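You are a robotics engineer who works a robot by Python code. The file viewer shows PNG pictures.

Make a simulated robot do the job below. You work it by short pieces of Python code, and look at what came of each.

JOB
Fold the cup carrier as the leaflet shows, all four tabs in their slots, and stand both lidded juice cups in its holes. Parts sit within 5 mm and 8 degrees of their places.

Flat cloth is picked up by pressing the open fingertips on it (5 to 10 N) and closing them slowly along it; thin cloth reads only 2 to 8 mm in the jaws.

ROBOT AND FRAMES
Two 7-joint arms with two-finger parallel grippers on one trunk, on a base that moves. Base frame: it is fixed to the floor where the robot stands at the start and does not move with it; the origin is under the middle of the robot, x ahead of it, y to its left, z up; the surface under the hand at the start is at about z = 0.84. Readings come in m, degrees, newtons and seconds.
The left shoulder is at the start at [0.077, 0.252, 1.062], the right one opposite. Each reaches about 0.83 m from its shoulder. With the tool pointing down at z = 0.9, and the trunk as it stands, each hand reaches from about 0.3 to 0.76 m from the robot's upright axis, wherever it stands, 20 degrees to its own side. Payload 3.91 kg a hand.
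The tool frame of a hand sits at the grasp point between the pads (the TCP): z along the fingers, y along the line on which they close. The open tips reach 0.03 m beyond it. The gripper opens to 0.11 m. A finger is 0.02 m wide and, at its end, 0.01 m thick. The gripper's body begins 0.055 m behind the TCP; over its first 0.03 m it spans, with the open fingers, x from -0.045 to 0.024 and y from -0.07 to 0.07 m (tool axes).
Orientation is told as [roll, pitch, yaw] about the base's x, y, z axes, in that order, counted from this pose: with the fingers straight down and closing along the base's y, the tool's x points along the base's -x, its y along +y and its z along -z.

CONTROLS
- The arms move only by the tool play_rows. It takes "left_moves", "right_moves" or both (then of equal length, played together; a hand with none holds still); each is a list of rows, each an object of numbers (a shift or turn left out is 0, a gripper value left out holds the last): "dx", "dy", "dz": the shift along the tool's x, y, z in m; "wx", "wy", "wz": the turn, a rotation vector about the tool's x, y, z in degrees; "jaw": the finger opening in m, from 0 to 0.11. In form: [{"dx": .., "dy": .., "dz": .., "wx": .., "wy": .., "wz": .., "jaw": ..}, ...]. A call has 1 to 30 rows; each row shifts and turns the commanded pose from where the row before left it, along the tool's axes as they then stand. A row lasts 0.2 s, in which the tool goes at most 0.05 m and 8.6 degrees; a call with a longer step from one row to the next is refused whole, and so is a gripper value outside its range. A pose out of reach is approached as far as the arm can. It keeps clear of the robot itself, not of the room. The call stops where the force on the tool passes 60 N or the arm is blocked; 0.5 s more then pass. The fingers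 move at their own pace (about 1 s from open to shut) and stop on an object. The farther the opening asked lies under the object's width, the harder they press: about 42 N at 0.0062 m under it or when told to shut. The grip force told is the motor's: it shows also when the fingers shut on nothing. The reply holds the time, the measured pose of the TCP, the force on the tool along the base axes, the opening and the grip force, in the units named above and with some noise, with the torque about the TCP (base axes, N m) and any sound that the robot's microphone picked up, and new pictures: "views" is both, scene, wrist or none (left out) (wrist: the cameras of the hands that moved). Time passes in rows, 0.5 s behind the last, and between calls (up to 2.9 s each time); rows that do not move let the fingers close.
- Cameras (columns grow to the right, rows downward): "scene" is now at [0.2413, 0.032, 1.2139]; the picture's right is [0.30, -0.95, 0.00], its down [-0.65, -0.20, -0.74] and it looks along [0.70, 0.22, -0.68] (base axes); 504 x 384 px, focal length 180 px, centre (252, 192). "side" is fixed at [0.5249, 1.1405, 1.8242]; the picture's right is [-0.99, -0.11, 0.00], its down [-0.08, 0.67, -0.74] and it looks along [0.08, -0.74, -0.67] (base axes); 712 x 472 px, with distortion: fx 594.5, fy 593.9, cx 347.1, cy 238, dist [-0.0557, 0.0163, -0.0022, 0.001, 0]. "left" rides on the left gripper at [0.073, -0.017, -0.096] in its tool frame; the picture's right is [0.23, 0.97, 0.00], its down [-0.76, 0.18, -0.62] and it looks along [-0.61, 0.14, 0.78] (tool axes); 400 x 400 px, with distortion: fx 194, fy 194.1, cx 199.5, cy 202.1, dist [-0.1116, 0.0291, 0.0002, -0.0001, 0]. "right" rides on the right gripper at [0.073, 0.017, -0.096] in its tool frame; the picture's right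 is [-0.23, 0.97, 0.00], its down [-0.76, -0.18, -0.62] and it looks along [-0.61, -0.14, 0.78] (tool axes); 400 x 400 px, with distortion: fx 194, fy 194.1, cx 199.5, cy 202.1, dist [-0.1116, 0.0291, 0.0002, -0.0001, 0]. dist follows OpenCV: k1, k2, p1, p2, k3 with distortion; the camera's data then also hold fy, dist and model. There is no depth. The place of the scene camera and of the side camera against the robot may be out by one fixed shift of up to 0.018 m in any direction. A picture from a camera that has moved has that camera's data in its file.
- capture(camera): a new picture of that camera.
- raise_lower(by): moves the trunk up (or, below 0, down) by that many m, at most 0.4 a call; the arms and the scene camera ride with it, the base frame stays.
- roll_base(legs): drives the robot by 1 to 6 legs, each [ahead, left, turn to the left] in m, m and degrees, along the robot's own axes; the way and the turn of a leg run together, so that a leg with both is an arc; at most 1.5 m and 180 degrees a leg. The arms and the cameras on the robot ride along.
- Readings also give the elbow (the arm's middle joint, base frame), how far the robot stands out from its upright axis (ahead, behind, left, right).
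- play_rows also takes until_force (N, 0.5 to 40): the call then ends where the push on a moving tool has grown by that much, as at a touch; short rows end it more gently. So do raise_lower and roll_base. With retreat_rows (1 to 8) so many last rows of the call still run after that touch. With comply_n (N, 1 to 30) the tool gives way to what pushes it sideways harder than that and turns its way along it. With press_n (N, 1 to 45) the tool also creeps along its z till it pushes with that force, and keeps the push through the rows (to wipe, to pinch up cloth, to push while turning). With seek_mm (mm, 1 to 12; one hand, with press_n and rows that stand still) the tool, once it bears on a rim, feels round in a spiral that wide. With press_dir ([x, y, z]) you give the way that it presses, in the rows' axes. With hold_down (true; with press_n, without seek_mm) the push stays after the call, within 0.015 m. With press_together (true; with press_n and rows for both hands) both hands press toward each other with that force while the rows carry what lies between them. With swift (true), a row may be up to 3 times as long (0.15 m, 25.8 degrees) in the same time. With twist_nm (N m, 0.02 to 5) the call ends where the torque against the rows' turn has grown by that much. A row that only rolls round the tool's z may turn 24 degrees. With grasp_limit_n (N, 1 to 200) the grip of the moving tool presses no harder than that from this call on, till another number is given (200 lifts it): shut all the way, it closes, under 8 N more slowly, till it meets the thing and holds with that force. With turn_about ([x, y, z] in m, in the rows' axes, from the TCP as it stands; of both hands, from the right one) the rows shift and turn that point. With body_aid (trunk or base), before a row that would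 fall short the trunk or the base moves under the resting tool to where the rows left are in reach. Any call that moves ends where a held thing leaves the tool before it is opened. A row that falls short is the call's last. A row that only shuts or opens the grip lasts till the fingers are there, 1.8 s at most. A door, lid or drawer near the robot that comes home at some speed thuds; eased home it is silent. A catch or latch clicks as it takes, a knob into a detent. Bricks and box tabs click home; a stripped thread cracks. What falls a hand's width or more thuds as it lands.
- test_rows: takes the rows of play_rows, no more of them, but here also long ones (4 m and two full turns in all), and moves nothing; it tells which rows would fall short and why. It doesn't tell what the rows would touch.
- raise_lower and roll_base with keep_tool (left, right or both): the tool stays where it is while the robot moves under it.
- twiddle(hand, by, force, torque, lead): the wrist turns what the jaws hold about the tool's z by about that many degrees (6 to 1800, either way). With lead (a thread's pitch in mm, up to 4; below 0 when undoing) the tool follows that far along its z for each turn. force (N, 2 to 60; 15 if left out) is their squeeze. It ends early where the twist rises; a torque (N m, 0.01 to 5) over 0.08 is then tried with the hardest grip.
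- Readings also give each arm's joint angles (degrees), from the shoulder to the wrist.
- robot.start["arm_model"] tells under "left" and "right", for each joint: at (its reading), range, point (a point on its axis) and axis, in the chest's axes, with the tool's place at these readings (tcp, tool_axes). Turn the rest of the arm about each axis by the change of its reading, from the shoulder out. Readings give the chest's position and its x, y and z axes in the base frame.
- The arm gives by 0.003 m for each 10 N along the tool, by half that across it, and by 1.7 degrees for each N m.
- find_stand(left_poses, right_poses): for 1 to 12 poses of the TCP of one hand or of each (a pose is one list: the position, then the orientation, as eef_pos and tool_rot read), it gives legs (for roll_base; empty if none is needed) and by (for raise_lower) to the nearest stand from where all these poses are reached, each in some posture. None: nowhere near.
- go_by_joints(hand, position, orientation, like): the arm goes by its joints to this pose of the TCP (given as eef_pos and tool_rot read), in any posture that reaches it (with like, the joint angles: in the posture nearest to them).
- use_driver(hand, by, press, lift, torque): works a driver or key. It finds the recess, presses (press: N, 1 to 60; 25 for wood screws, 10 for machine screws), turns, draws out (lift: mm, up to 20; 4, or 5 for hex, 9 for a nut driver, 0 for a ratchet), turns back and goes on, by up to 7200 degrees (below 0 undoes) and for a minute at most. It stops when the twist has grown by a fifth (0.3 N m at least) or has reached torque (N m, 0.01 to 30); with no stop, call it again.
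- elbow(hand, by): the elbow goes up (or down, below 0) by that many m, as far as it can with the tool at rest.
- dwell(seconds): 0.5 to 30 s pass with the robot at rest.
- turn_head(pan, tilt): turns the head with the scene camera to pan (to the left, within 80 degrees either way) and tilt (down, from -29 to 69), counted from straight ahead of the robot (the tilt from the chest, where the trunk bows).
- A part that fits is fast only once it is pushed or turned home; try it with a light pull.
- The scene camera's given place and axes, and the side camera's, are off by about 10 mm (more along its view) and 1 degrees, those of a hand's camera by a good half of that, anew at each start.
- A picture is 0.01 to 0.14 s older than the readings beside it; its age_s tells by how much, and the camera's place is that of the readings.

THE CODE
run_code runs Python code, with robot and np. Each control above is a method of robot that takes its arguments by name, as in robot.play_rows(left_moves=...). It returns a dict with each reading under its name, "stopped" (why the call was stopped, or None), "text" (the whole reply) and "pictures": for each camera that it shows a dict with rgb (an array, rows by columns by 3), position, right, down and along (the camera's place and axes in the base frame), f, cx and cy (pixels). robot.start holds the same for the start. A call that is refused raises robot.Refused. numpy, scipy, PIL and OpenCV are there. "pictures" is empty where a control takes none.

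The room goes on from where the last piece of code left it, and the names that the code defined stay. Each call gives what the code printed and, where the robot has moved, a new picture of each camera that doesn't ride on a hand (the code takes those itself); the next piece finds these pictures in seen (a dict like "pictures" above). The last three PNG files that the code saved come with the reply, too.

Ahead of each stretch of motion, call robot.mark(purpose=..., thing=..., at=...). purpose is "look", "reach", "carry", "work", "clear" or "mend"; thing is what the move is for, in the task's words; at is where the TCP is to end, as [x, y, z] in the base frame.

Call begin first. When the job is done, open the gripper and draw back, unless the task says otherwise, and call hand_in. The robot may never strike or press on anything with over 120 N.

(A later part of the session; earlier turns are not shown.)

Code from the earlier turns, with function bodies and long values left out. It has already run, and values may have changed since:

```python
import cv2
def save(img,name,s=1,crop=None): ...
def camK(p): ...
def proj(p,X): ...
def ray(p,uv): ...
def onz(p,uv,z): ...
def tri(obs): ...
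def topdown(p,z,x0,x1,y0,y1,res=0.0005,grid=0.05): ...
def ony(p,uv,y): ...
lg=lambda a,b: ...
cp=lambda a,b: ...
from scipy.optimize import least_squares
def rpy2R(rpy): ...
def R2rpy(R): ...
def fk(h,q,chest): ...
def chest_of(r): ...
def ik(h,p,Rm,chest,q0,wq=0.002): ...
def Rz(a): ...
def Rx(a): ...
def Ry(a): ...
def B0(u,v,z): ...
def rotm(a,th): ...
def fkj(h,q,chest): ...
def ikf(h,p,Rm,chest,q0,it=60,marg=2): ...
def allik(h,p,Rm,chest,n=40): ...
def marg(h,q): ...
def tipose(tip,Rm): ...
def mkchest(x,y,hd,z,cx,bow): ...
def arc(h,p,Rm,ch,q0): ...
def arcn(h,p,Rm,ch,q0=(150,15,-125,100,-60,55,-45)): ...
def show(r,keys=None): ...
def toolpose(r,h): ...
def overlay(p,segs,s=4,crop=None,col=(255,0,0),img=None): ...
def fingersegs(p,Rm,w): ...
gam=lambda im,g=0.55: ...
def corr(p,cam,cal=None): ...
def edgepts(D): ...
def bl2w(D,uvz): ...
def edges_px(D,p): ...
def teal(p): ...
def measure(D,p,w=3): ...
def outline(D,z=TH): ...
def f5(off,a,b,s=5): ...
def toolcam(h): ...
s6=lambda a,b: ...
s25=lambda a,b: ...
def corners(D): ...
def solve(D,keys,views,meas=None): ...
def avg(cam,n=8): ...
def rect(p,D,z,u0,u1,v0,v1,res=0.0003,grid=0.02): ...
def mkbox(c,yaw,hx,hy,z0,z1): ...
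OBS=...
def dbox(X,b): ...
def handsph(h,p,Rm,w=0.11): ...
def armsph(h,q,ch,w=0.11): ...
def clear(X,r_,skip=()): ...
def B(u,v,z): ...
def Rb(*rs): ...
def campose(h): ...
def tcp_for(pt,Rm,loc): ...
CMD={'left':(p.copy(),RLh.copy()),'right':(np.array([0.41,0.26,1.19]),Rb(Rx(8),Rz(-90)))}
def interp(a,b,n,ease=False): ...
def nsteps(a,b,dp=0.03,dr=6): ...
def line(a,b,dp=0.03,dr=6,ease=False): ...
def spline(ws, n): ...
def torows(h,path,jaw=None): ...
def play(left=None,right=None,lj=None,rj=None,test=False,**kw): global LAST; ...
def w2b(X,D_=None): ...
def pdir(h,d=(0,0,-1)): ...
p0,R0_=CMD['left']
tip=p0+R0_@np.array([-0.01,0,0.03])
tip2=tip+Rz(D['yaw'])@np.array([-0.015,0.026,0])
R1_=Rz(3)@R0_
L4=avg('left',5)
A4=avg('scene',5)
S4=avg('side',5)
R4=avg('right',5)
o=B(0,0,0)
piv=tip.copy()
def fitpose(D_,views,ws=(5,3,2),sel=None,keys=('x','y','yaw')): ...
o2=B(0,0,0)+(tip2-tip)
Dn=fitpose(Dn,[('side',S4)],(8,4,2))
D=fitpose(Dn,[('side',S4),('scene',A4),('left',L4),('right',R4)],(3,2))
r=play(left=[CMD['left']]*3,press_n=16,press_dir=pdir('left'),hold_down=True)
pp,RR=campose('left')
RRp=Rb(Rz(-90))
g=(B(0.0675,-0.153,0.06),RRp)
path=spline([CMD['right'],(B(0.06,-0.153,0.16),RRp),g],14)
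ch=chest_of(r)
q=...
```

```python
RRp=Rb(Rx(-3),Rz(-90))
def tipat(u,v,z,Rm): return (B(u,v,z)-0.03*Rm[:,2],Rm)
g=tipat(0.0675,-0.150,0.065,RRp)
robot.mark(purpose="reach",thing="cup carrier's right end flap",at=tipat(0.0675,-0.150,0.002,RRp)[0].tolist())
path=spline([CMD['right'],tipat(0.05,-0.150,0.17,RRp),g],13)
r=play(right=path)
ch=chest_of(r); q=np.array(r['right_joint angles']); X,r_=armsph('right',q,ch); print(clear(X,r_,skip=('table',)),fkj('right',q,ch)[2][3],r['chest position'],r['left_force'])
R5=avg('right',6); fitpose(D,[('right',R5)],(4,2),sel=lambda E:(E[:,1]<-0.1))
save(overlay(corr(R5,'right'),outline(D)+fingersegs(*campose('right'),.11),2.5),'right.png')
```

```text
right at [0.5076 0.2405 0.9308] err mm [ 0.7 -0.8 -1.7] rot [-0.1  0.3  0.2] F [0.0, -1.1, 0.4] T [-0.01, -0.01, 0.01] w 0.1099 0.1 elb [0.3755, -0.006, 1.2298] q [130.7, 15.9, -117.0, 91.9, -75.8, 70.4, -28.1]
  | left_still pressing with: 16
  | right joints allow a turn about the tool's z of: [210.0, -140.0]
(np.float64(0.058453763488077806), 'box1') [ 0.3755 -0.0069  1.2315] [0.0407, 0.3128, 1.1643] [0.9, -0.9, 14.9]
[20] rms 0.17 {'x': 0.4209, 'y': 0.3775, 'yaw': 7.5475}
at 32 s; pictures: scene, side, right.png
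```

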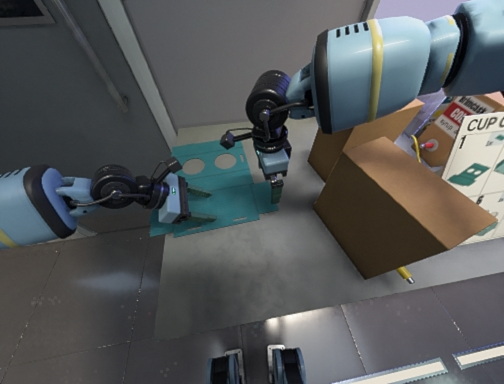

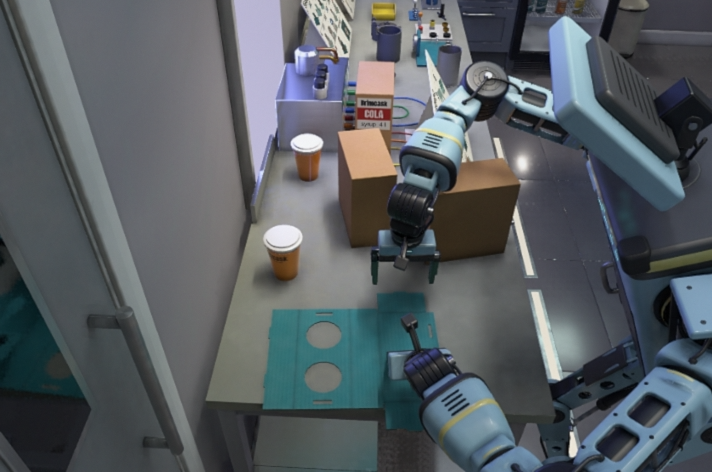

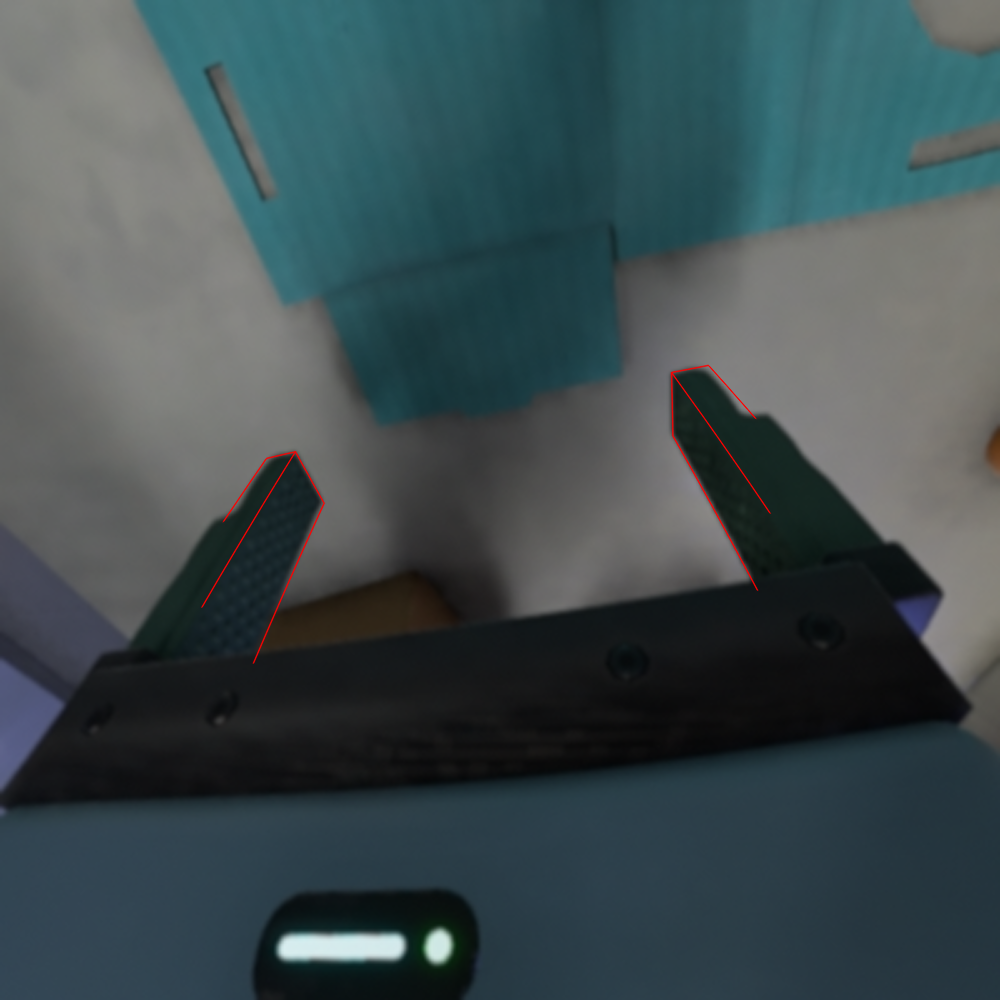

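```python
r=robot.elbow(hand='right',by=0.045); show(r,['right_e','right_j','left_force']); print(r['text'].split('\n')[-3:])
pp,RR=campose('right'); print(w2b(pp+0.03*RR[:,2]),R2rpy(RR),R2rpy(RRp))
r=play(right=line(CMD['right'],tipat(0.0673,-0.151,0.011,RRp),0.014))
ch=chest_of(r); q=np.array(r['right_joint angles']); X,r_=armsph('right',q,ch); print(clear(X,r_,skip=('table',)))
pp,RR=campose('right'); print(w2b(pp+0.03*RR[:,2]))
R6=avg('right',6); d6=fitpose(D,[('right',R6)],(5,3),sel=lambda E:(E[:,1]<-0.1)); print(w2b(pp+0.03*RR[:,2],d6))
def overlay(p,segs,s=4,crop=None,col=(255,0,0),img=None):
    im=p['rgb'] if img is None else img
    x0,y0,x1,y1=crop if crop else (0,0,im.shape[1],im.shape[0])
    im=cv2.resize(np.ascontiguousarray(im[y0:y1,x0:x1]),None,fx=s,fy=s,interpolation=cv2.INTER_CUBIC)
    for sg in segs:
        sg=np.array(sg,float); pts=np.concatenate([np.linspace(sg[i],sg[i+1],12) for i in range(len(sg)-1)])
        uv=proj(p,pts); ok=(np.abs(uv-[p['cx'],p['cy']])<[p['cx']*1.15,p['cy']*1.15]).all(1)
        uv=(uv-[x0,y0]+0.5)*s-0.5
        for i in range(len(uv)-1):
            if ok[i] and ok[i+1]: cv2.line(im,tuple(np.round(uv[i]*8).astype(int).tolist()),tuple(np.round(uv[i+1]*8).astype(int).tolist()),col,1,cv2.LINE_AA,3)
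    return im
save(overlay(corr(R6,'right'),outline(D)+fingersegs(pp,RR,.11),4,(40,60,360,280),img=gam(R6['rgb'],.7)),'right.png')
```

```text
stopped None
left_force [-0.9, -0.2, 15.7]
right_eef_pos [0.5072, 0.242, 0.9313]
right_joint angles [140.6, 9.5, -131.1, 92.0, -62.6, 58.8, -32.8]
right_elbow [0.3683, 0.0284, 1.2788]
left_still pressing with 16
stops so far 1
['chest axes: [[0.9061, -0.006, -0.4231], [0.0067, 1.0, 0.0002], [0.4231, -0.0031, 0.9061]]', 'head pan, tilt: [-6.0, 55.0]', 'stops so far: 1']
[ 0.0678 -0.1506  0.0634] [ -0.2712  -2.9835 -82.3904] [  0.      -3.     -82.5682]
right at [0.5073 0.2396 0.8777] err mm [ 0.5 -0.6 -0.8] rot [ 0.3 -0.1  0. ] F [0.0, 0.0, -0.5] T [0.01, 0.01, 0.04] w 0.1099 0.0 elb [0.3812, 0.0206, 1.2334] q [133.6, 10.9, -129.0, 91.5, -71.5, 58.3, -28.7]
  | left_still pressing with: 16
  | right joints allow a turn about the tool's z of: [210.0, -140.0]
(np.float64(0.031278103151392456), 'box1')
[ 0.0678 -0.1515  0.0102]
[11] rms 0.19 {'x': 0.422, 'y': 0.3789, 'yaw': 7.4196}
[ 0.0666 -0.1505  0.0102]
at 35 s; pictures: scene, side, right.png
```

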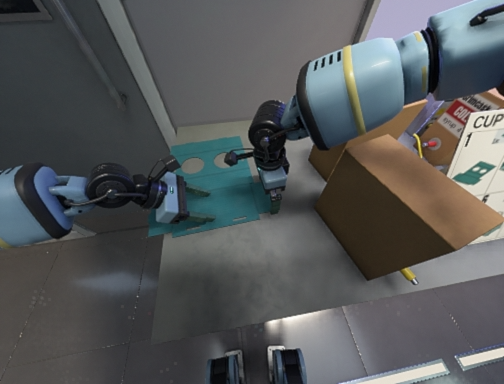

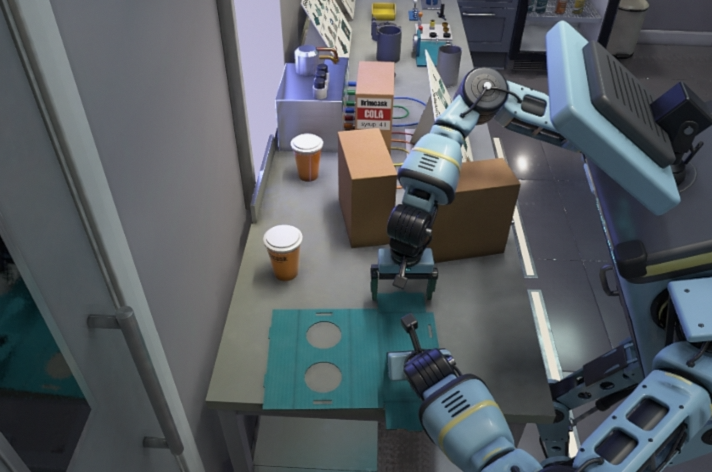

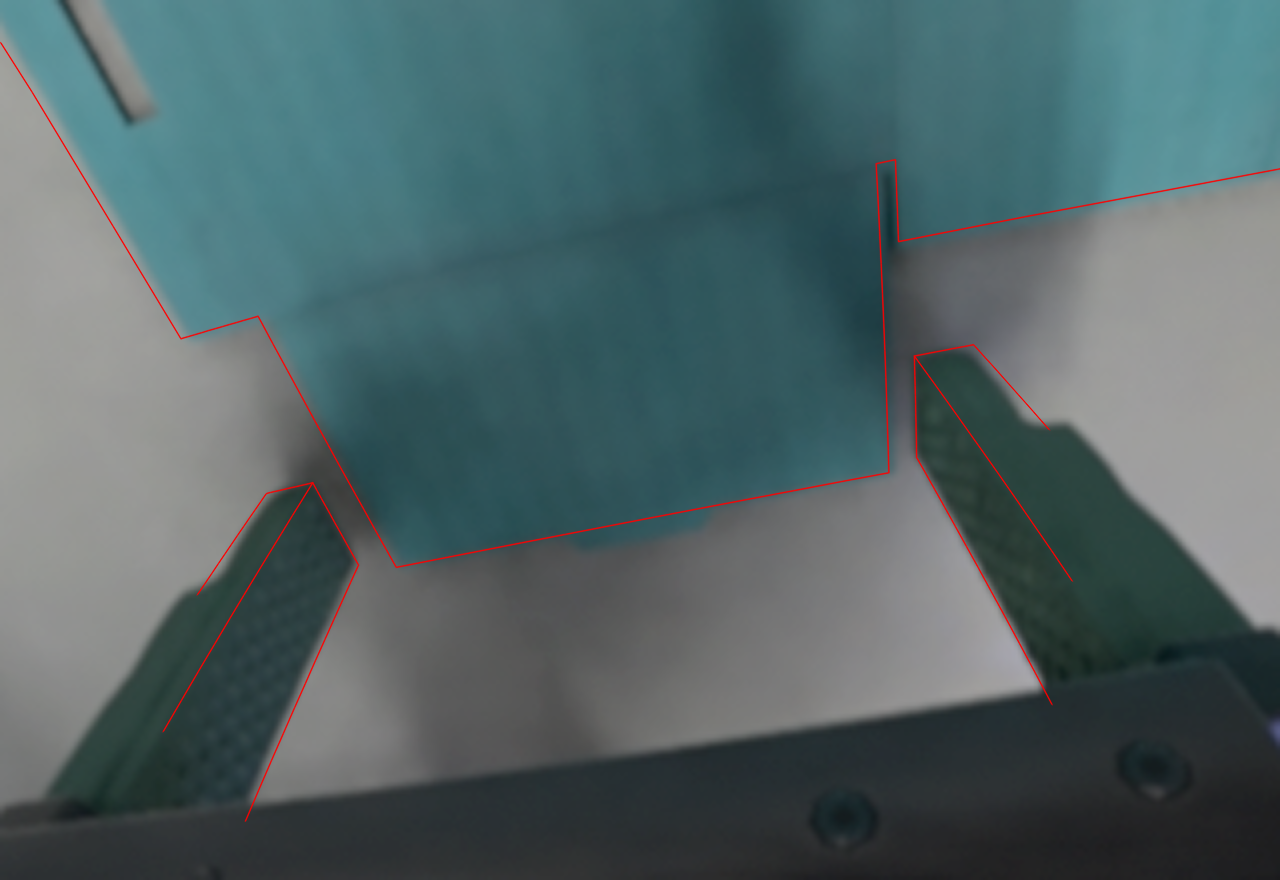

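```python
g=tipat(0.068,-0.151,0.003,RRp)
r=play(right=interp(CMD['right'],g,3)+[g]*4,press_n=3)
pp,RR=campose('right'); print(w2b(pp+0.03*RR[:,2]),w2b(pp+RR@np.array([0.01,0,0.03])),r['left_force'])
```

```text
right at [0.5056 0.2402 0.8706] err mm [-1.9 -0.1  0.1] rot [0.1 0.1 0.1] F [0.5, 0.1, 3.0] T [0.04, 0.07, 0.01] w 0.1099 0.0 elb [0.3838, 0.0223, 1.224] q [132.5, 10.6, -129.2, 90.7, -72.0, 58.0, -28.9]
  | left_mean force: [0.04, 0.01, 15.84]
  | left_still pressing with: 16
  | right_mean force: [-0.77, -1.32, 4.2]
  | right joints allow a turn about the tool's z of: [210.0, -140.0]
[ 0.066  -0.1508  0.0031] [ 0.066  -0.1408  0.0026] [0.1, -0.4, 15.5]
at 37 s; pictures: scene, side
```

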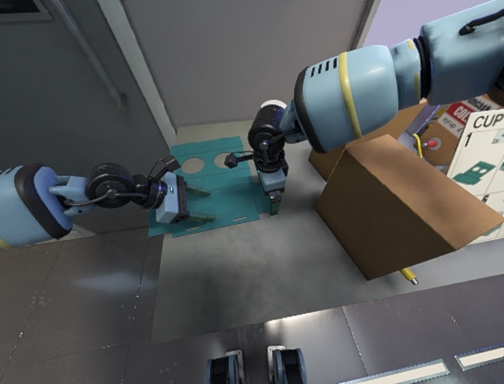

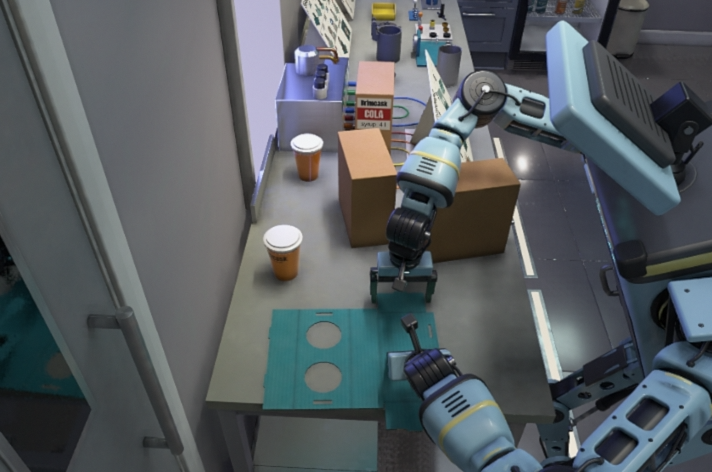

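```python
R7=avg('right',6)
save(overlay(corr(R7,'right'),outline(D)+fingersegs(pp,RR,.11),5,(80,100,320,240),img=gam(R7['rgb'],.6)),'right.png')
save(gam(R7['rgb'],.6),'right2.png',5,(80,100,320,240))
print(r['right_eef_pos'],r['chest position'])
```

```text
[0.5066, 0.2402, 0.8714] [0.0427, 0.3145, 1.1571]
at 37 s; pictures: right.png, right2.png
```

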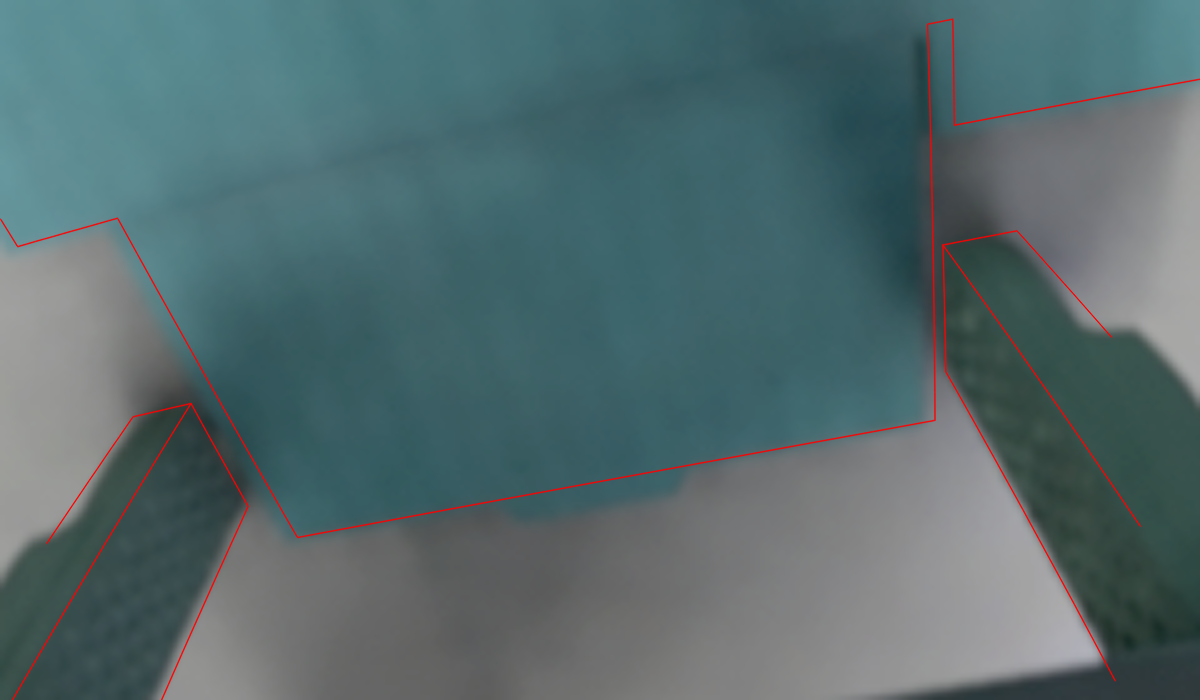

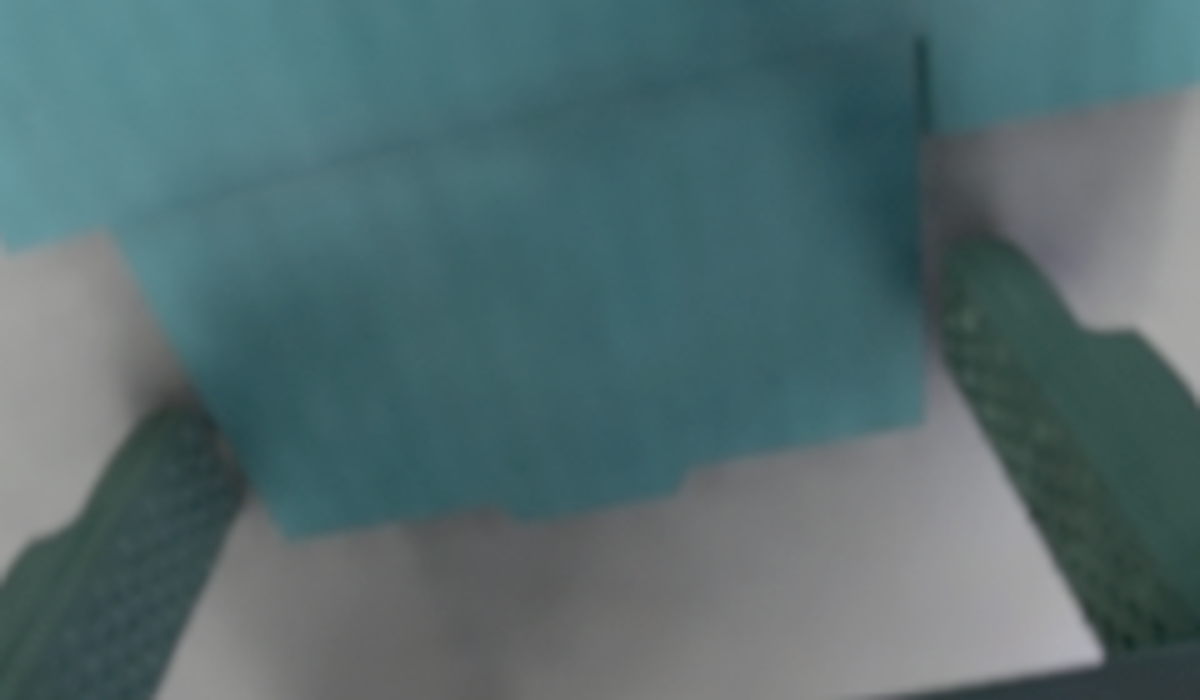

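```python
robot.mark(purpose="work",thing="cup carrier's right end flap: fold up",at=B(0.0675,-0.10,0.07).tolist())
CMD['right']=tipat(0.068,-0.151,0.0025,RRp)
r=play(right=[CMD['right']],rj=0.0,grasp_limit_n=14)
```

```text
right at [0.5075 0.2396 0.8701] err mm [ 0.  -0.8  0.1] rot [0.4 0.  0.2] F [-0.8, -0.6, 4.8] T [-0.02, 0.09, -0.03] w 0.1043 12.1 elb [0.3838, 0.0223, 1.224] q [132.5, 10.7, -129.1, 90.7, -71.9, 57.9, -29.1]
  | left_mean force: [0.34, 0.03, 15.56]
  | left_still pressing with: 16
  | right_mean force: [-0.29, -0.53, 3.99]
  | right joints allow a turn about the tool's z of: [210.0, -140.0]
at 38 s; pictures: scene, side
```

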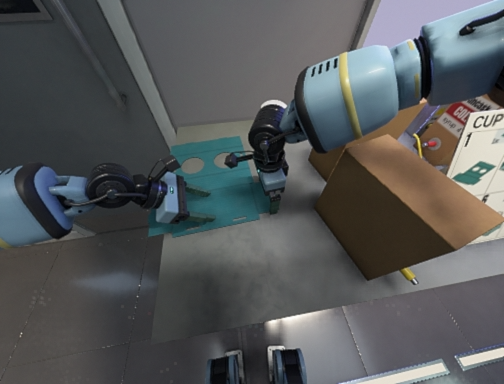

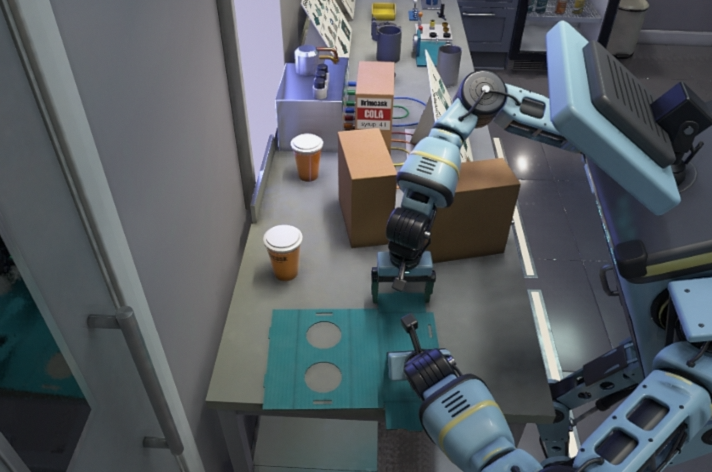

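```python
HZ=0.0035; HV=0.1117
def flap_pose(th,tilt,r0=0.0393,side=-1,u=0.068):
    # tip-edge centre rides on the flap at radius r0; tilt>0 leans the hand inboard
    t=np.radians(th); v=side*(HV+r0*np.cos(t)); z=HZ+r0*np.sin(t)-0.001
    Rm=Rb(Rx(side*tilt),Rz(side*90)); return tipat(u,v,z,Rm)
path=[flap_pose(th,3+min(th,6)) for th in (2,5,9,14,20,27,34,41,47,50)]
r=play(right=path+[path[-1]]*2)
R8=avg('right',4); L8=avg('left',4)
save(gam(R8['rgb'],.7),'right.png',2.5); save(gam(L8['rgb'],.7),'left.png',2.5); print(r['left_force'])
```

```text
right at [0.5059 0.2546 0.9006] err mm [ 0.6 -2.8  0.8] rot [-0.1 -0.3  0.2] F [1.3, -5.4, -0.3] T [-0.15, 0.01, 0.06] w 0.104 11.4 elb [0.3834, 0.0416, 1.2367] q [135.4, 7.1, -125.3, 89.6, -72.4, 67.5, -25.5]
  | left_mean force: [0.36, 0.33, 15.89]
  | left_still pressing with: 16
  | right_mean force: [1.73, -4.28, -0.36]
  | right joints allow a turn about the tool's z of: [210.0, -140.0]
[-1.0, -0.1, 16.5]
at 40 s; pictures: scene, side, right.png, left.png
```

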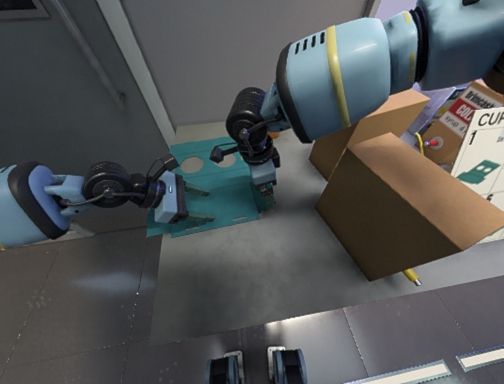

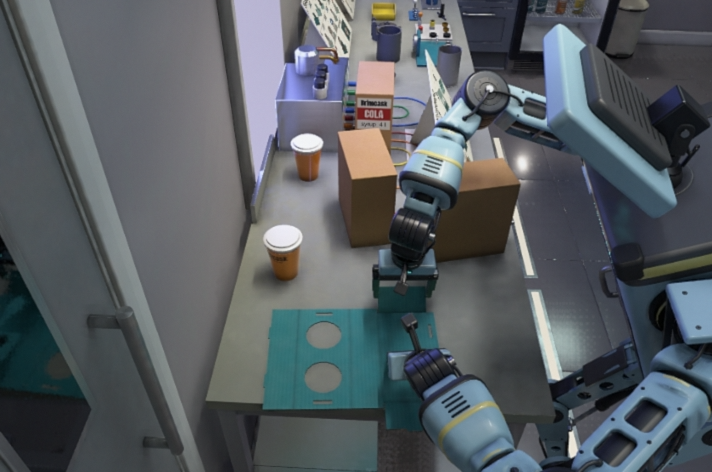

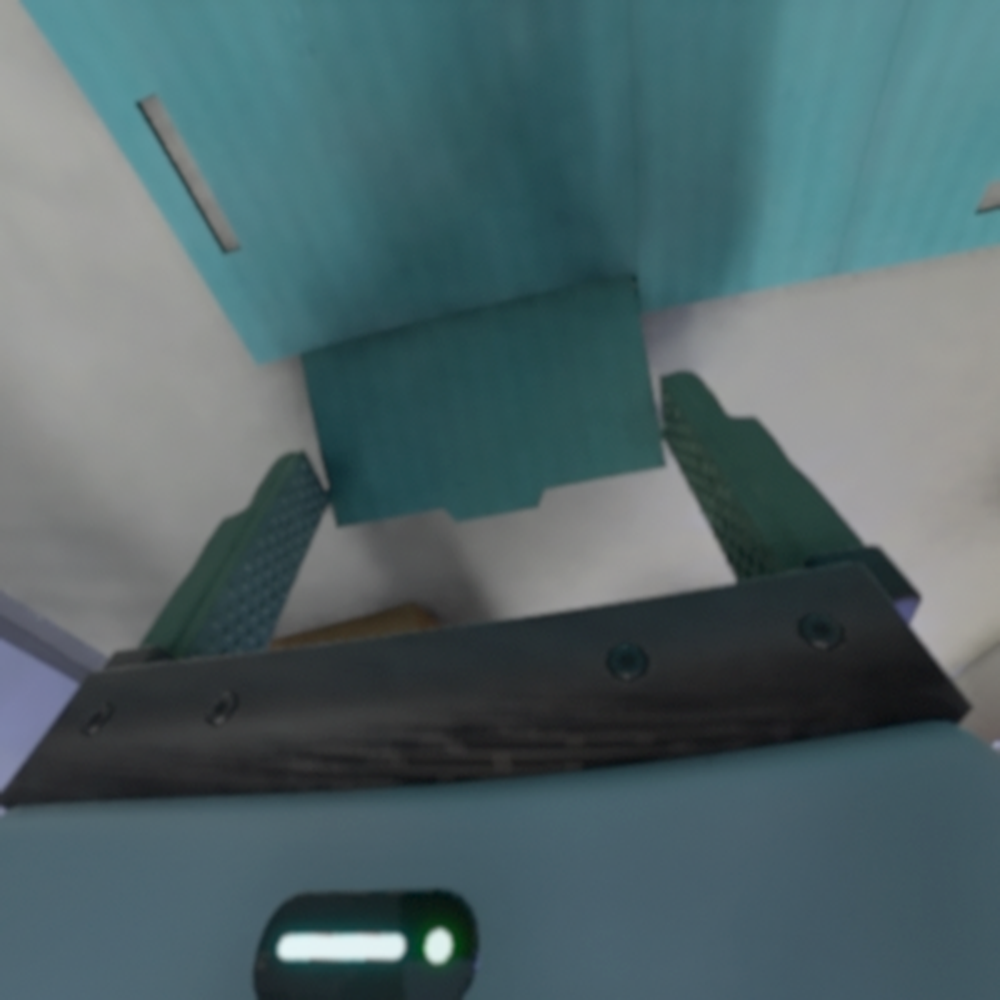

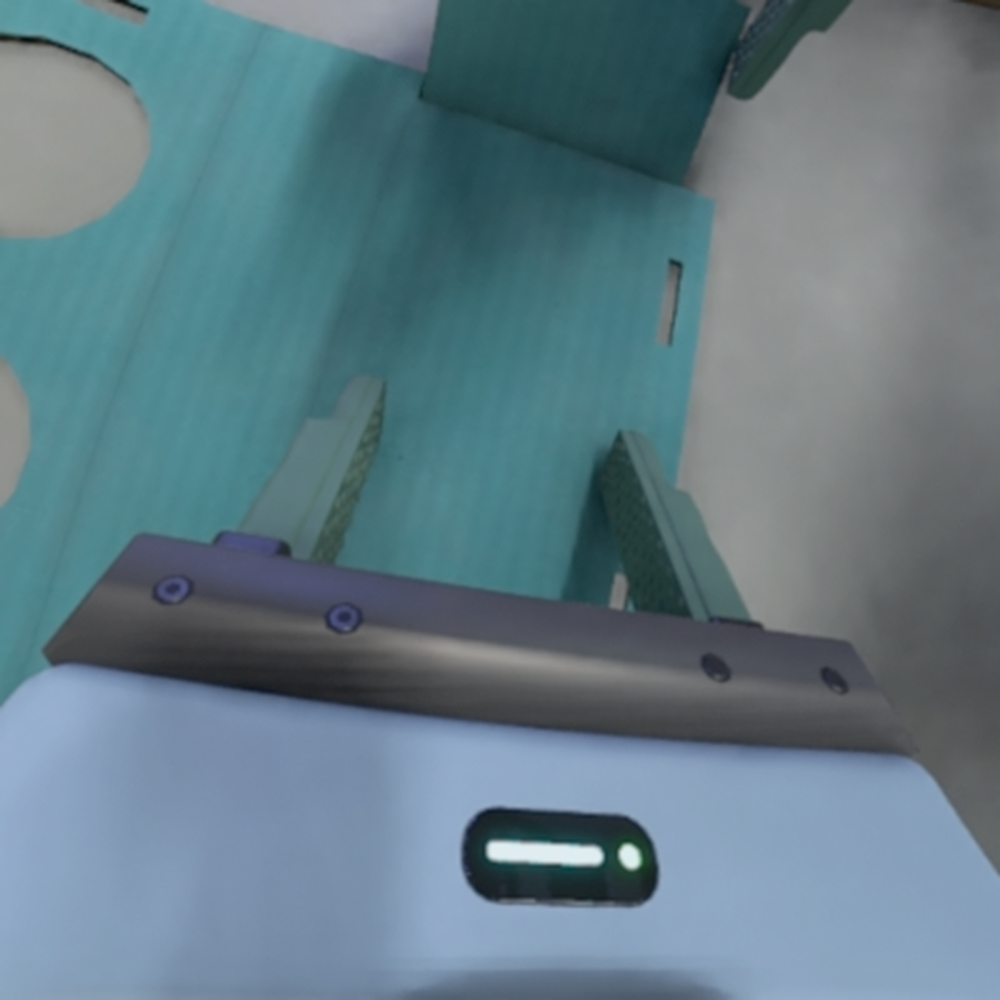

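```python
D['zt']=0.839; TH=0.0025; HZ=0.0025-0.0005
ZT=D['zt']
def panels(D,aR,aL,a1,a2,a3,t=TH/2,hz=TH/2):
    """outline polylines of the folded blank (mid-plane), blank frame"""
    W,f0,f1,H,Ww,u1,u2,u3,u4=HV,D['f0'],D['f1'],D['Hf'],D['Ww'],D['Lb'],D['u2'],D['u3'],D['u4']; out={}
    out['base']=[[(0,-W,hz),(0,W,hz),(u1,W,hz),(u1,-W,hz),(0,-W,hz)]]+[[(.0095,s*.06-.018,hz),(.0095,s*.06+.018,hz),(.0165,s*.06+.018,hz),(.0165,s*.06-.018,hz),(.0095,s*.06-.018,hz)] for s in(-1,1)]
    for nm,s,a in (('R',-1,aR),('L',1,aL)):
        c,sn=np.cos(np.radians(a)),np.sin(np.radians(a)); uc=(f0+f1)/2
        out[nm]=[[(u,s*(W+r_*c),hz+r_*sn) for u,r_ in [(f0,0),(f0,H),(uc-.015,H),(uc-.013,H+.005),(uc+.013,H+.005),(uc+.015,H),(f1,H),(f1,0)]]]
    o=np.array([u1,0,hz]); A_=0
    for nm,L,a in (('back',u2-u1,a1),('top',u3-u2,a2),('front',u4-u3,a3)):
        A_+=a; e=np.array([np.cos(np.radians(A_)),0,np.sin(np.radians(A_))]); f=lambda r_,v:o+e*r_+np.array([0,v,0])
        if nm=='front': out[nm]=[[f(0,-Ww),f(L,-Ww),f(L,-.075),f(L+.0035,-.073),f(L+.0035,-.047),f(L,-.045),f(L,.045),f(L+.0035,.047),f(L+.0035,.073),f(L,.075),f(L,Ww),f(0,Ww)]]
        else: out[nm]=[[f(0,-Ww),f(L,-Ww),f(L,Ww),f(0,Ww),f(0,-Ww)]]
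        if nm=='top':
            for s in(-1,1):
                out[nm].append([f(L/2+D['rh']*np.cos(k),s*D['vh']+D['rh']*np.sin(k)) for k in np.linspace(0,2*np.pi,21)])
                out[nm].append([f(L/2+a_,s*.110+b_) for a_,b_ in [(-.018,-.005),(.018,-.005),(.018,.005),(-.018,.005),(-.018,-.005)]])
        o=o+e*L
    return out
def model(D,*ang,only=None): return [bl2w(D,np.array(s)) for k,v in panels(D,*ang).items() if only is None or k in only for s in v]
def flapangle(p,clicks,side):
    def f(x):
        c=panels(D,x[0],x[0],0,0,0)['R' if side<0 else 'L'][0]
        return np.concatenate([proj(p,bl2w(D,np.array(c[k])))-uv for k,uv in clicks.items()])
    s=least_squares(f,[60.]); print('angle',s.x.round(1),s.fun.round(1)); return s.x[0]
cR8=corr(R8,'right')
flapangle(cR8,{1:s25(337,526),6:s25(665,465)},-1)
for k,uv,u in ((0,s25(302,354),D['f0']),(7,s25(637,276),D['f1']),(1,s25(337,526),D['f0']),(6,s25(665,465),D['f1'])):
    c,v=ray(cR8,uv); cb=w2b(c); vb=v[0]@Rz(D['yaw']); print(k,w2b(onz(cR8,uv,D['zt']+TH))[0] if k in(0,7) else cb+vb*(u-cb[0])/vb[0])
pp,RR=CMD['right']; print('outer corner',w2b(pp+RR@np.array([-0.01,0,0.03])))
def handdist(a,b,wa=.11,wb=.11):
    X,r1=handsph('left',*a,wa); Y,r2=handsph('right',*b,wb); return (np.linalg.norm(X[:,None]-Y[None],axis=2)-r1[:,None]-r2[None]).min()
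print(handdist(CMD['left'],CMD['right']))
for th in (70,90,110):
    print(th,[round(handdist(CMD['left'],flap_pose(th,t)),3) for t in (9,5,0,-10)])
save(overlay(cR8,model(D,39,0,0,0,0),2.5,img=gam(R8['rgb'],.7)),'right.png')
```

```text
angle [39.8] [-0.4  0.1 -0.8  0. ]
0 [ 0.0171 -0.1138  0.0025]
7 [ 0.1217 -0.1143  0.0025]
1 [ 0.0156 -0.1569  0.0379]
6 [ 0.1195 -0.1544  0.0404]
outer corner [ 0.068  -0.1468  0.0327]
0.031405358875816705
70 [np.float64(0.019), np.float64(0.028), np.float64(0.04), np.float64(0.067)]
90 [np.float64(0.006), np.float64(0.015), np.float64(0.027), np.float64(0.055)]
110 [np.float64(-0.008), np.float64(0.001), np.float64(0.014), np.float64(0.041)]
at 40 s; pictures: right.png
```

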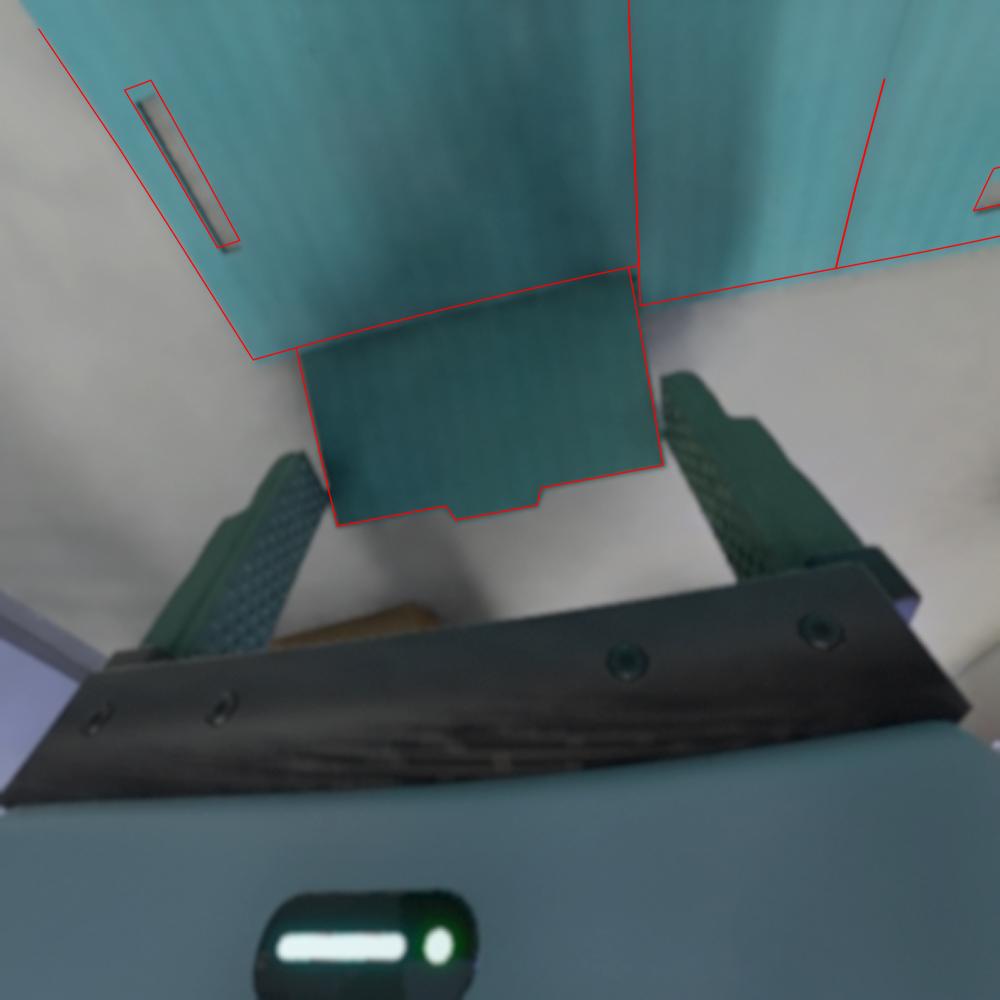

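```python
HZ=0.00125
def corner_pose(th,tilt,r0=0.0478,side=-1,u=0.0675):
    t=np.radians(th); Rm=Rb(Rx(side*tilt),Rz(side*90))
    return (tcp_for(B(u,side*(HV+r0*np.cos(t)),HZ+r0*np.sin(t)),Rm,(-0.01,0,0.03)),Rm)
ths=np.linspace(41,95,11)[1:]; path=[corner_pose(th,9-(th-41)/54*11) for th in ths]
print([round(handdist(CMD['left'],p_),3) for p_ in path])
r=play(right=path+[path[-1]]*2)
R9=avg('right',4); L9=avg('left',4); A9=avg('scene',4)
save(gam(R9['rgb'],.7),'right.png',2.5); save(gam(A9['rgb'],.7),'scene.png',5,(140,110,340,260)); print(r['left_force'])
```

```text
[np.float64(0.031), np.float64(0.03), np.float64(0.029), np.float64(0.028), np.float64(0.027), np.float64(0.026), np.float64(0.025), np.float64(0.024), np.float64(0.022), np.float64(0.021)]
right at [0.4985 0.2909 0.9187] err mm [-1.9  0.2  0.5] rot [ 0.3 -0.2  0.1] F [-0.6, -0.2, 0.1] T [0.05, -0.01, -0.02] w 0.0932 0.1 elb [0.3833, 0.0265, 1.2304] q [134.2, 10.3, -119.5, 90.9, -70.0, 62.8, -26.7]
  | left_mean force: [-0.06, -1.75, 16.22]
  | left_still pressing with: 16
  | right_mean force: [0.37, 0.13, -0.03]
  | right joints allow a turn about the tool's z of: [220.0, -140.0]
  | stopped in row 12 (right hand): the held thing left the tool; the commanded pose is now the measured one
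[0.2, 0.8, 15.9]
at 44 s; pictures: scene, side, right.png, scene.png
```

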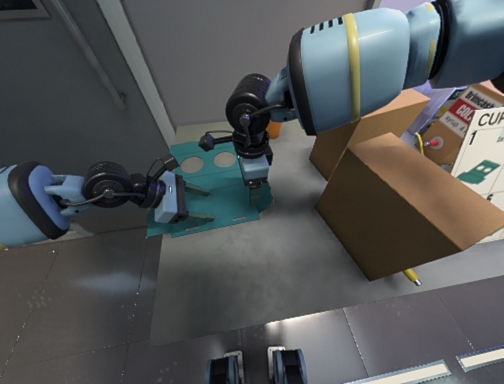

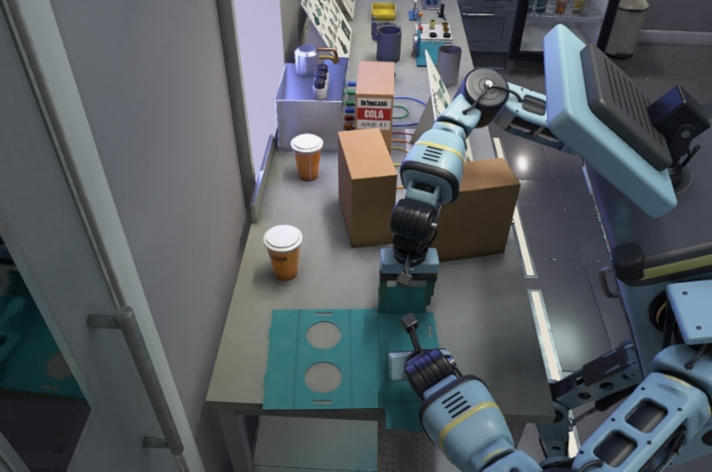

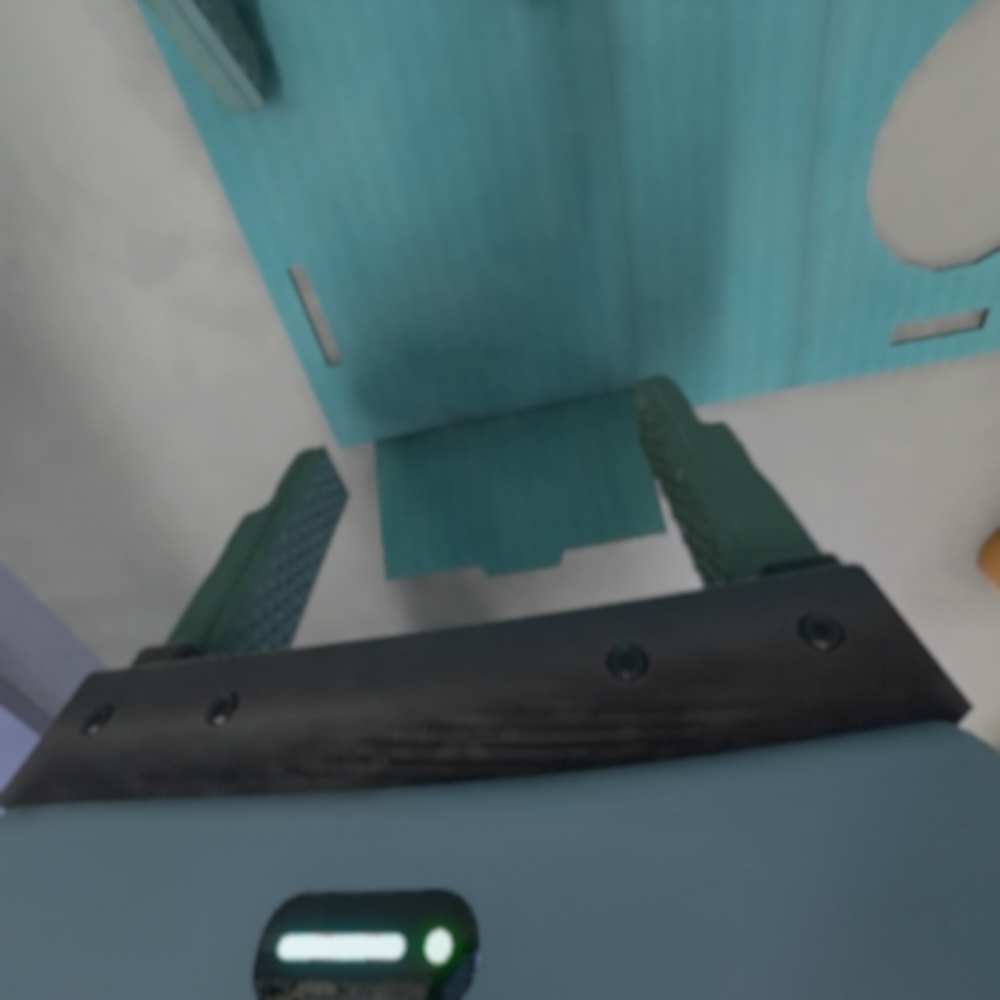

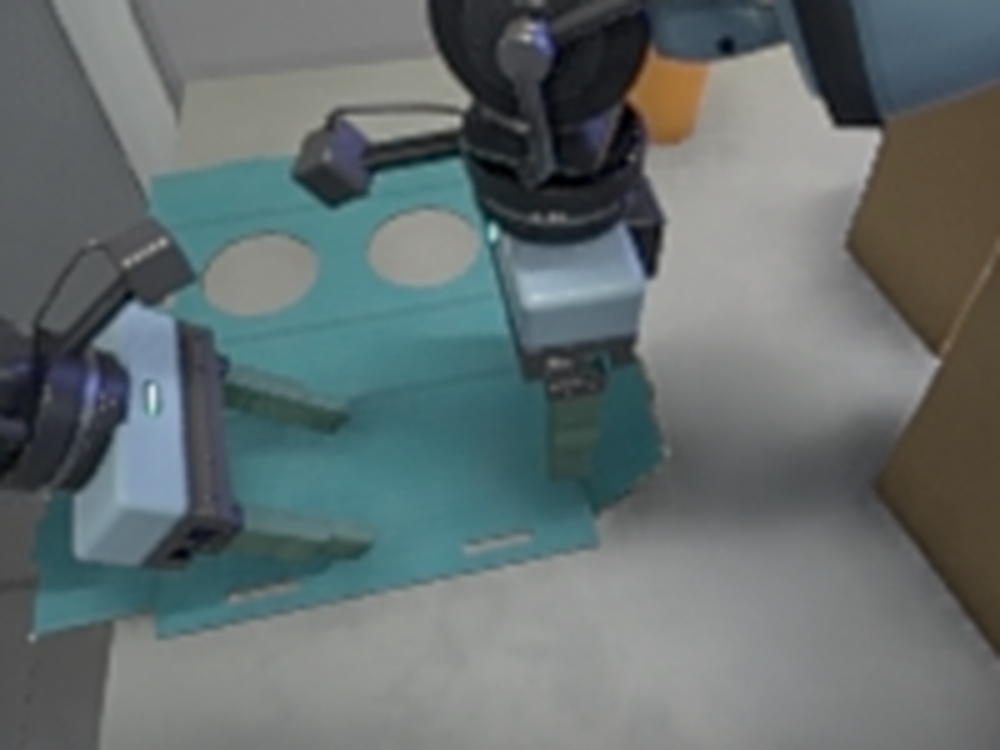

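```python
cR9=corr(R9,'right'); cA9=corr(A9,'scene')
flapangle(cR9,{1:s25(387,579),6:s25(665,531)},-1)
flapangle(cA9,{1:f5((140,110),668,453)},-1)
for k,uv,u in ((0,s25(376,439),D['f0']),(1,s25(387,579),D['f0']),(6,s25(665,531),D['f1'])):
    c,v=ray(cR9,uv); cb=w2b(c); vb=v[0]@Rz(D['yaw']); print(k,w2b(onz(cR9,uv,D['zt']+TH))[0] if k in(0,7) else cb+vb*(u-cb[0])/vb[0])
print(r['text'])
```

```text
angle [50.4] [-1.2  2.   0.7  2.2]
angle [50.5] [-0.3  1. ]
0 [ 0.0177 -0.1105  0.0025]
1 [ 0.0156 -0.1499  0.0422]
6 [ 0.1195 -0.1479  0.0439]
time: 43.2
left_eef_pos: [0.4788, 0.4178, 0.8707]
left_tool_rot: [-0.2, 45.9, 101.1]
left_force: [0.2, 0.8, 15.9]
left_mean force: [-0.06, -1.75, 16.22]
left_still pressing with: 16
left_torque: [-0.3, 0.16, 0.01]
left_gripper_width: 0.0701
left_grip_force: 0.1
left_joint angles: [100.3, 50.9, -94.9, 110.9, -85.2, 34.7, -28.8]
left_elbow: [0.2889, 0.8048, 1.0745]
right_eef_pos: [0.4989, 0.2918, 0.9194]
right_tool_rot: [0.3, 2.2, -82.5]
right_force: [-0.6, -0.2, 0.1]
right_mean force: [0.37, 0.13, -0.03]
right_torque: [0.05, -0.01, -0.02]
right_gripper_width: 0.0932
right_grip_force: 0.1
right_joint angles: [134.2, 10.3, -119.5, 90.9, -70.0, 62.8, -26.7]
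right_elbow: [0.3833, 0.0265, 1.2304]
right joints allow a turn about the tool's z of: [220.0, -140.0]
trunk travel left (down, up): [-0.405, 0.109]
robot x, y, heading: [0.0002, 0.3123, -0.7]
stands out: [0.56, 0.289, 0.559, 0.357]
chest position: [0.0446, 0.3143, 1.1518]
chest axes: [[0.8972, -0.0059, -0.4415], [0.0067, 1.0, 0.0002], [0.4415, -0.0031, 0.8973]]
head pan, tilt: [-6.0, 55.0]
stops so far: 1
stopped in row 12 (right hand): the held thing left the tool; the commanded pose is now the measured one
at 44 s; pictures: none, as the robot has not moved
```

```python
def push_pose(th,tilt,r0=0.045,side=-1,u=0.0675,gap=0.0):
    # the tips' inboard corner (tool +x) on the flap's outer face; tilt>0 leans the hand inboard
    t=np.radians(th); Rm=Rb(Rx(side*tilt),Rz(side*90)); off=TH/2+gap
    return (tcp_for(B(u,side*(HV+r0*np.cos(t)+off*np.sin(t)),HZ+r0*np.sin(t)-off*np.cos(t)),Rm,(0.01,0,0.03)),Rm)
def corner_at(v,z,tilt,side=-1,u=0.0675):
    Rm=Rb(Rx(side*tilt),Rz(side*90)); return (tcp_for(B(u,v,z),Rm,(0.01,0,0.03)),Rm)
pp,RR=CMD['right']; print(w2b(pp+RR@np.array([.01,0,.03])))
around=spline([CMD['right'],corner_at(-0.115,0.060,-2),corner_at(-0.150,0.060,-1),corner_at(-0.161,0.050,0),corner_at(-0.158,0.034,0)],8)
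push=[corner_at(-(HV+0.058*np.cos(np.radians(t))+0.001),0.058*np.sin(np.radians(t))-0.012,0) for t in (52,62,72,81)]
push+=[push_pose(t,-(t-85)*0.5) for t in (90,98,106,113,118,120)]
back=[push_pose(t,-(max(t,85)-85)*0.5) for t in (120,114,104,92,80)]+[corner_at(-0.142,0.045,0)]
path=around+push+back
ch=chest_of(r); q=np.array(r['right_joint angles']); cl=[]
for p_,R_ in path:
    q,ok,pts=ikf('right',p_,R_,ch,q); cl.append(clear(*armsph('right',q,ch),skip=('table',))[0])
print(np.round(cl,3)); print(np.round([handdist(CMD['left'],p_) for p_ in path],3))
```

```text
[ 0.0658 -0.087   0.0502]
[0.062 0.061 0.059 0.057 0.057 0.049 0.046 0.036 0.037 0.042 0.047 0.051 0.049 0.043 0.035 0.028 0.022 0.02  0.02  0.027 0.037 0.048 0.051 0.046]
[0.033 0.045 0.056 0.067 0.077 0.086 0.087 0.083 0.073 0.065 0.056 0.048 0.046 0.051 0.056 0.06  0.063 0.064 0.064 0.06  0.054 0.047 0.047 0.068]
at 44 s; pictures: none, as the robot has not moved
```

```python
tl=lambda t:-max(t-85,0)*0.22
push=[corner_at(-(HV+0.058*np.cos(np.radians(t))+0.001),0.058*np.sin(np.radians(t))-0.012,0) for t in (52,62,72,81)]
push+=[push_pose(t,tl(t)) for t in (90,98,106,113,118,120)]
back=[push_pose(t,tl(t)) for t in (116,106,94,82)]+[corner_at(-0.136,0.046,0)]
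robot.mark(purpose="work",thing="cup carrier's right end flap: fold up",at=push[-1][0].tolist())
r=play(right=around+push+[push[-1]]*2,rj={1:0.06})
Ra=avg('right',3); Aa=avg('scene',3)
r=play(right=back)
Rb_=avg('right',4); Ab=avg('scene',4); Lb=avg('left',4)
save(np.hstack([gam(Ra['rgb'],.7),gam(Rb_['rgb'],.7)]),'right.png',2); save(gam(Ab['rgb'],.7),'scene.png',5,(140,110,340,260)); save(gam(Lb['rgb'],.7),'left.png',2)
```

```text
right at [0.5017 0.2833 0.9089] err mm [ 0.6 -1.8  0.7] rot [-0.1 -0.   0.1] F [0.3, -2.3, 1.5] T [-0.05, 0.0, -0.03] w 0.06 0.2 elb [0.3795, 0.0033, 1.2119] q [129.7, 14.3, -117.6, 91.3, -71.7, 59.6, -29.2]
  | left_mean force: [-0.22, -0.19, 15.79]
  | left_still pressing with: 16
  | right_mean force: [-0.1, -2.28, 0.97]
  | right joints allow a turn about the tool's z of: [220.0, -140.0]
right at [0.5062 0.2414 0.915 ] err mm [-0.3 -2.3 -0. ] rot [0.  0.2 0.1] F [-0.4, -0.4, 0.6] T [0.02, -0.03, -0.02] w 0.06 0.0 elb [0.3793, -0.0063, 1.2322] q [132.7, 16.1, -120.3, 93.1, -73.2, 64.9, -29.2]
  | left_still pressing with: 16
  | right joints allow a turn about the tool's z of: [210.0, -140.0]
at 50 s; pictures: scene, side, right.png, scene.png, left.png
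```

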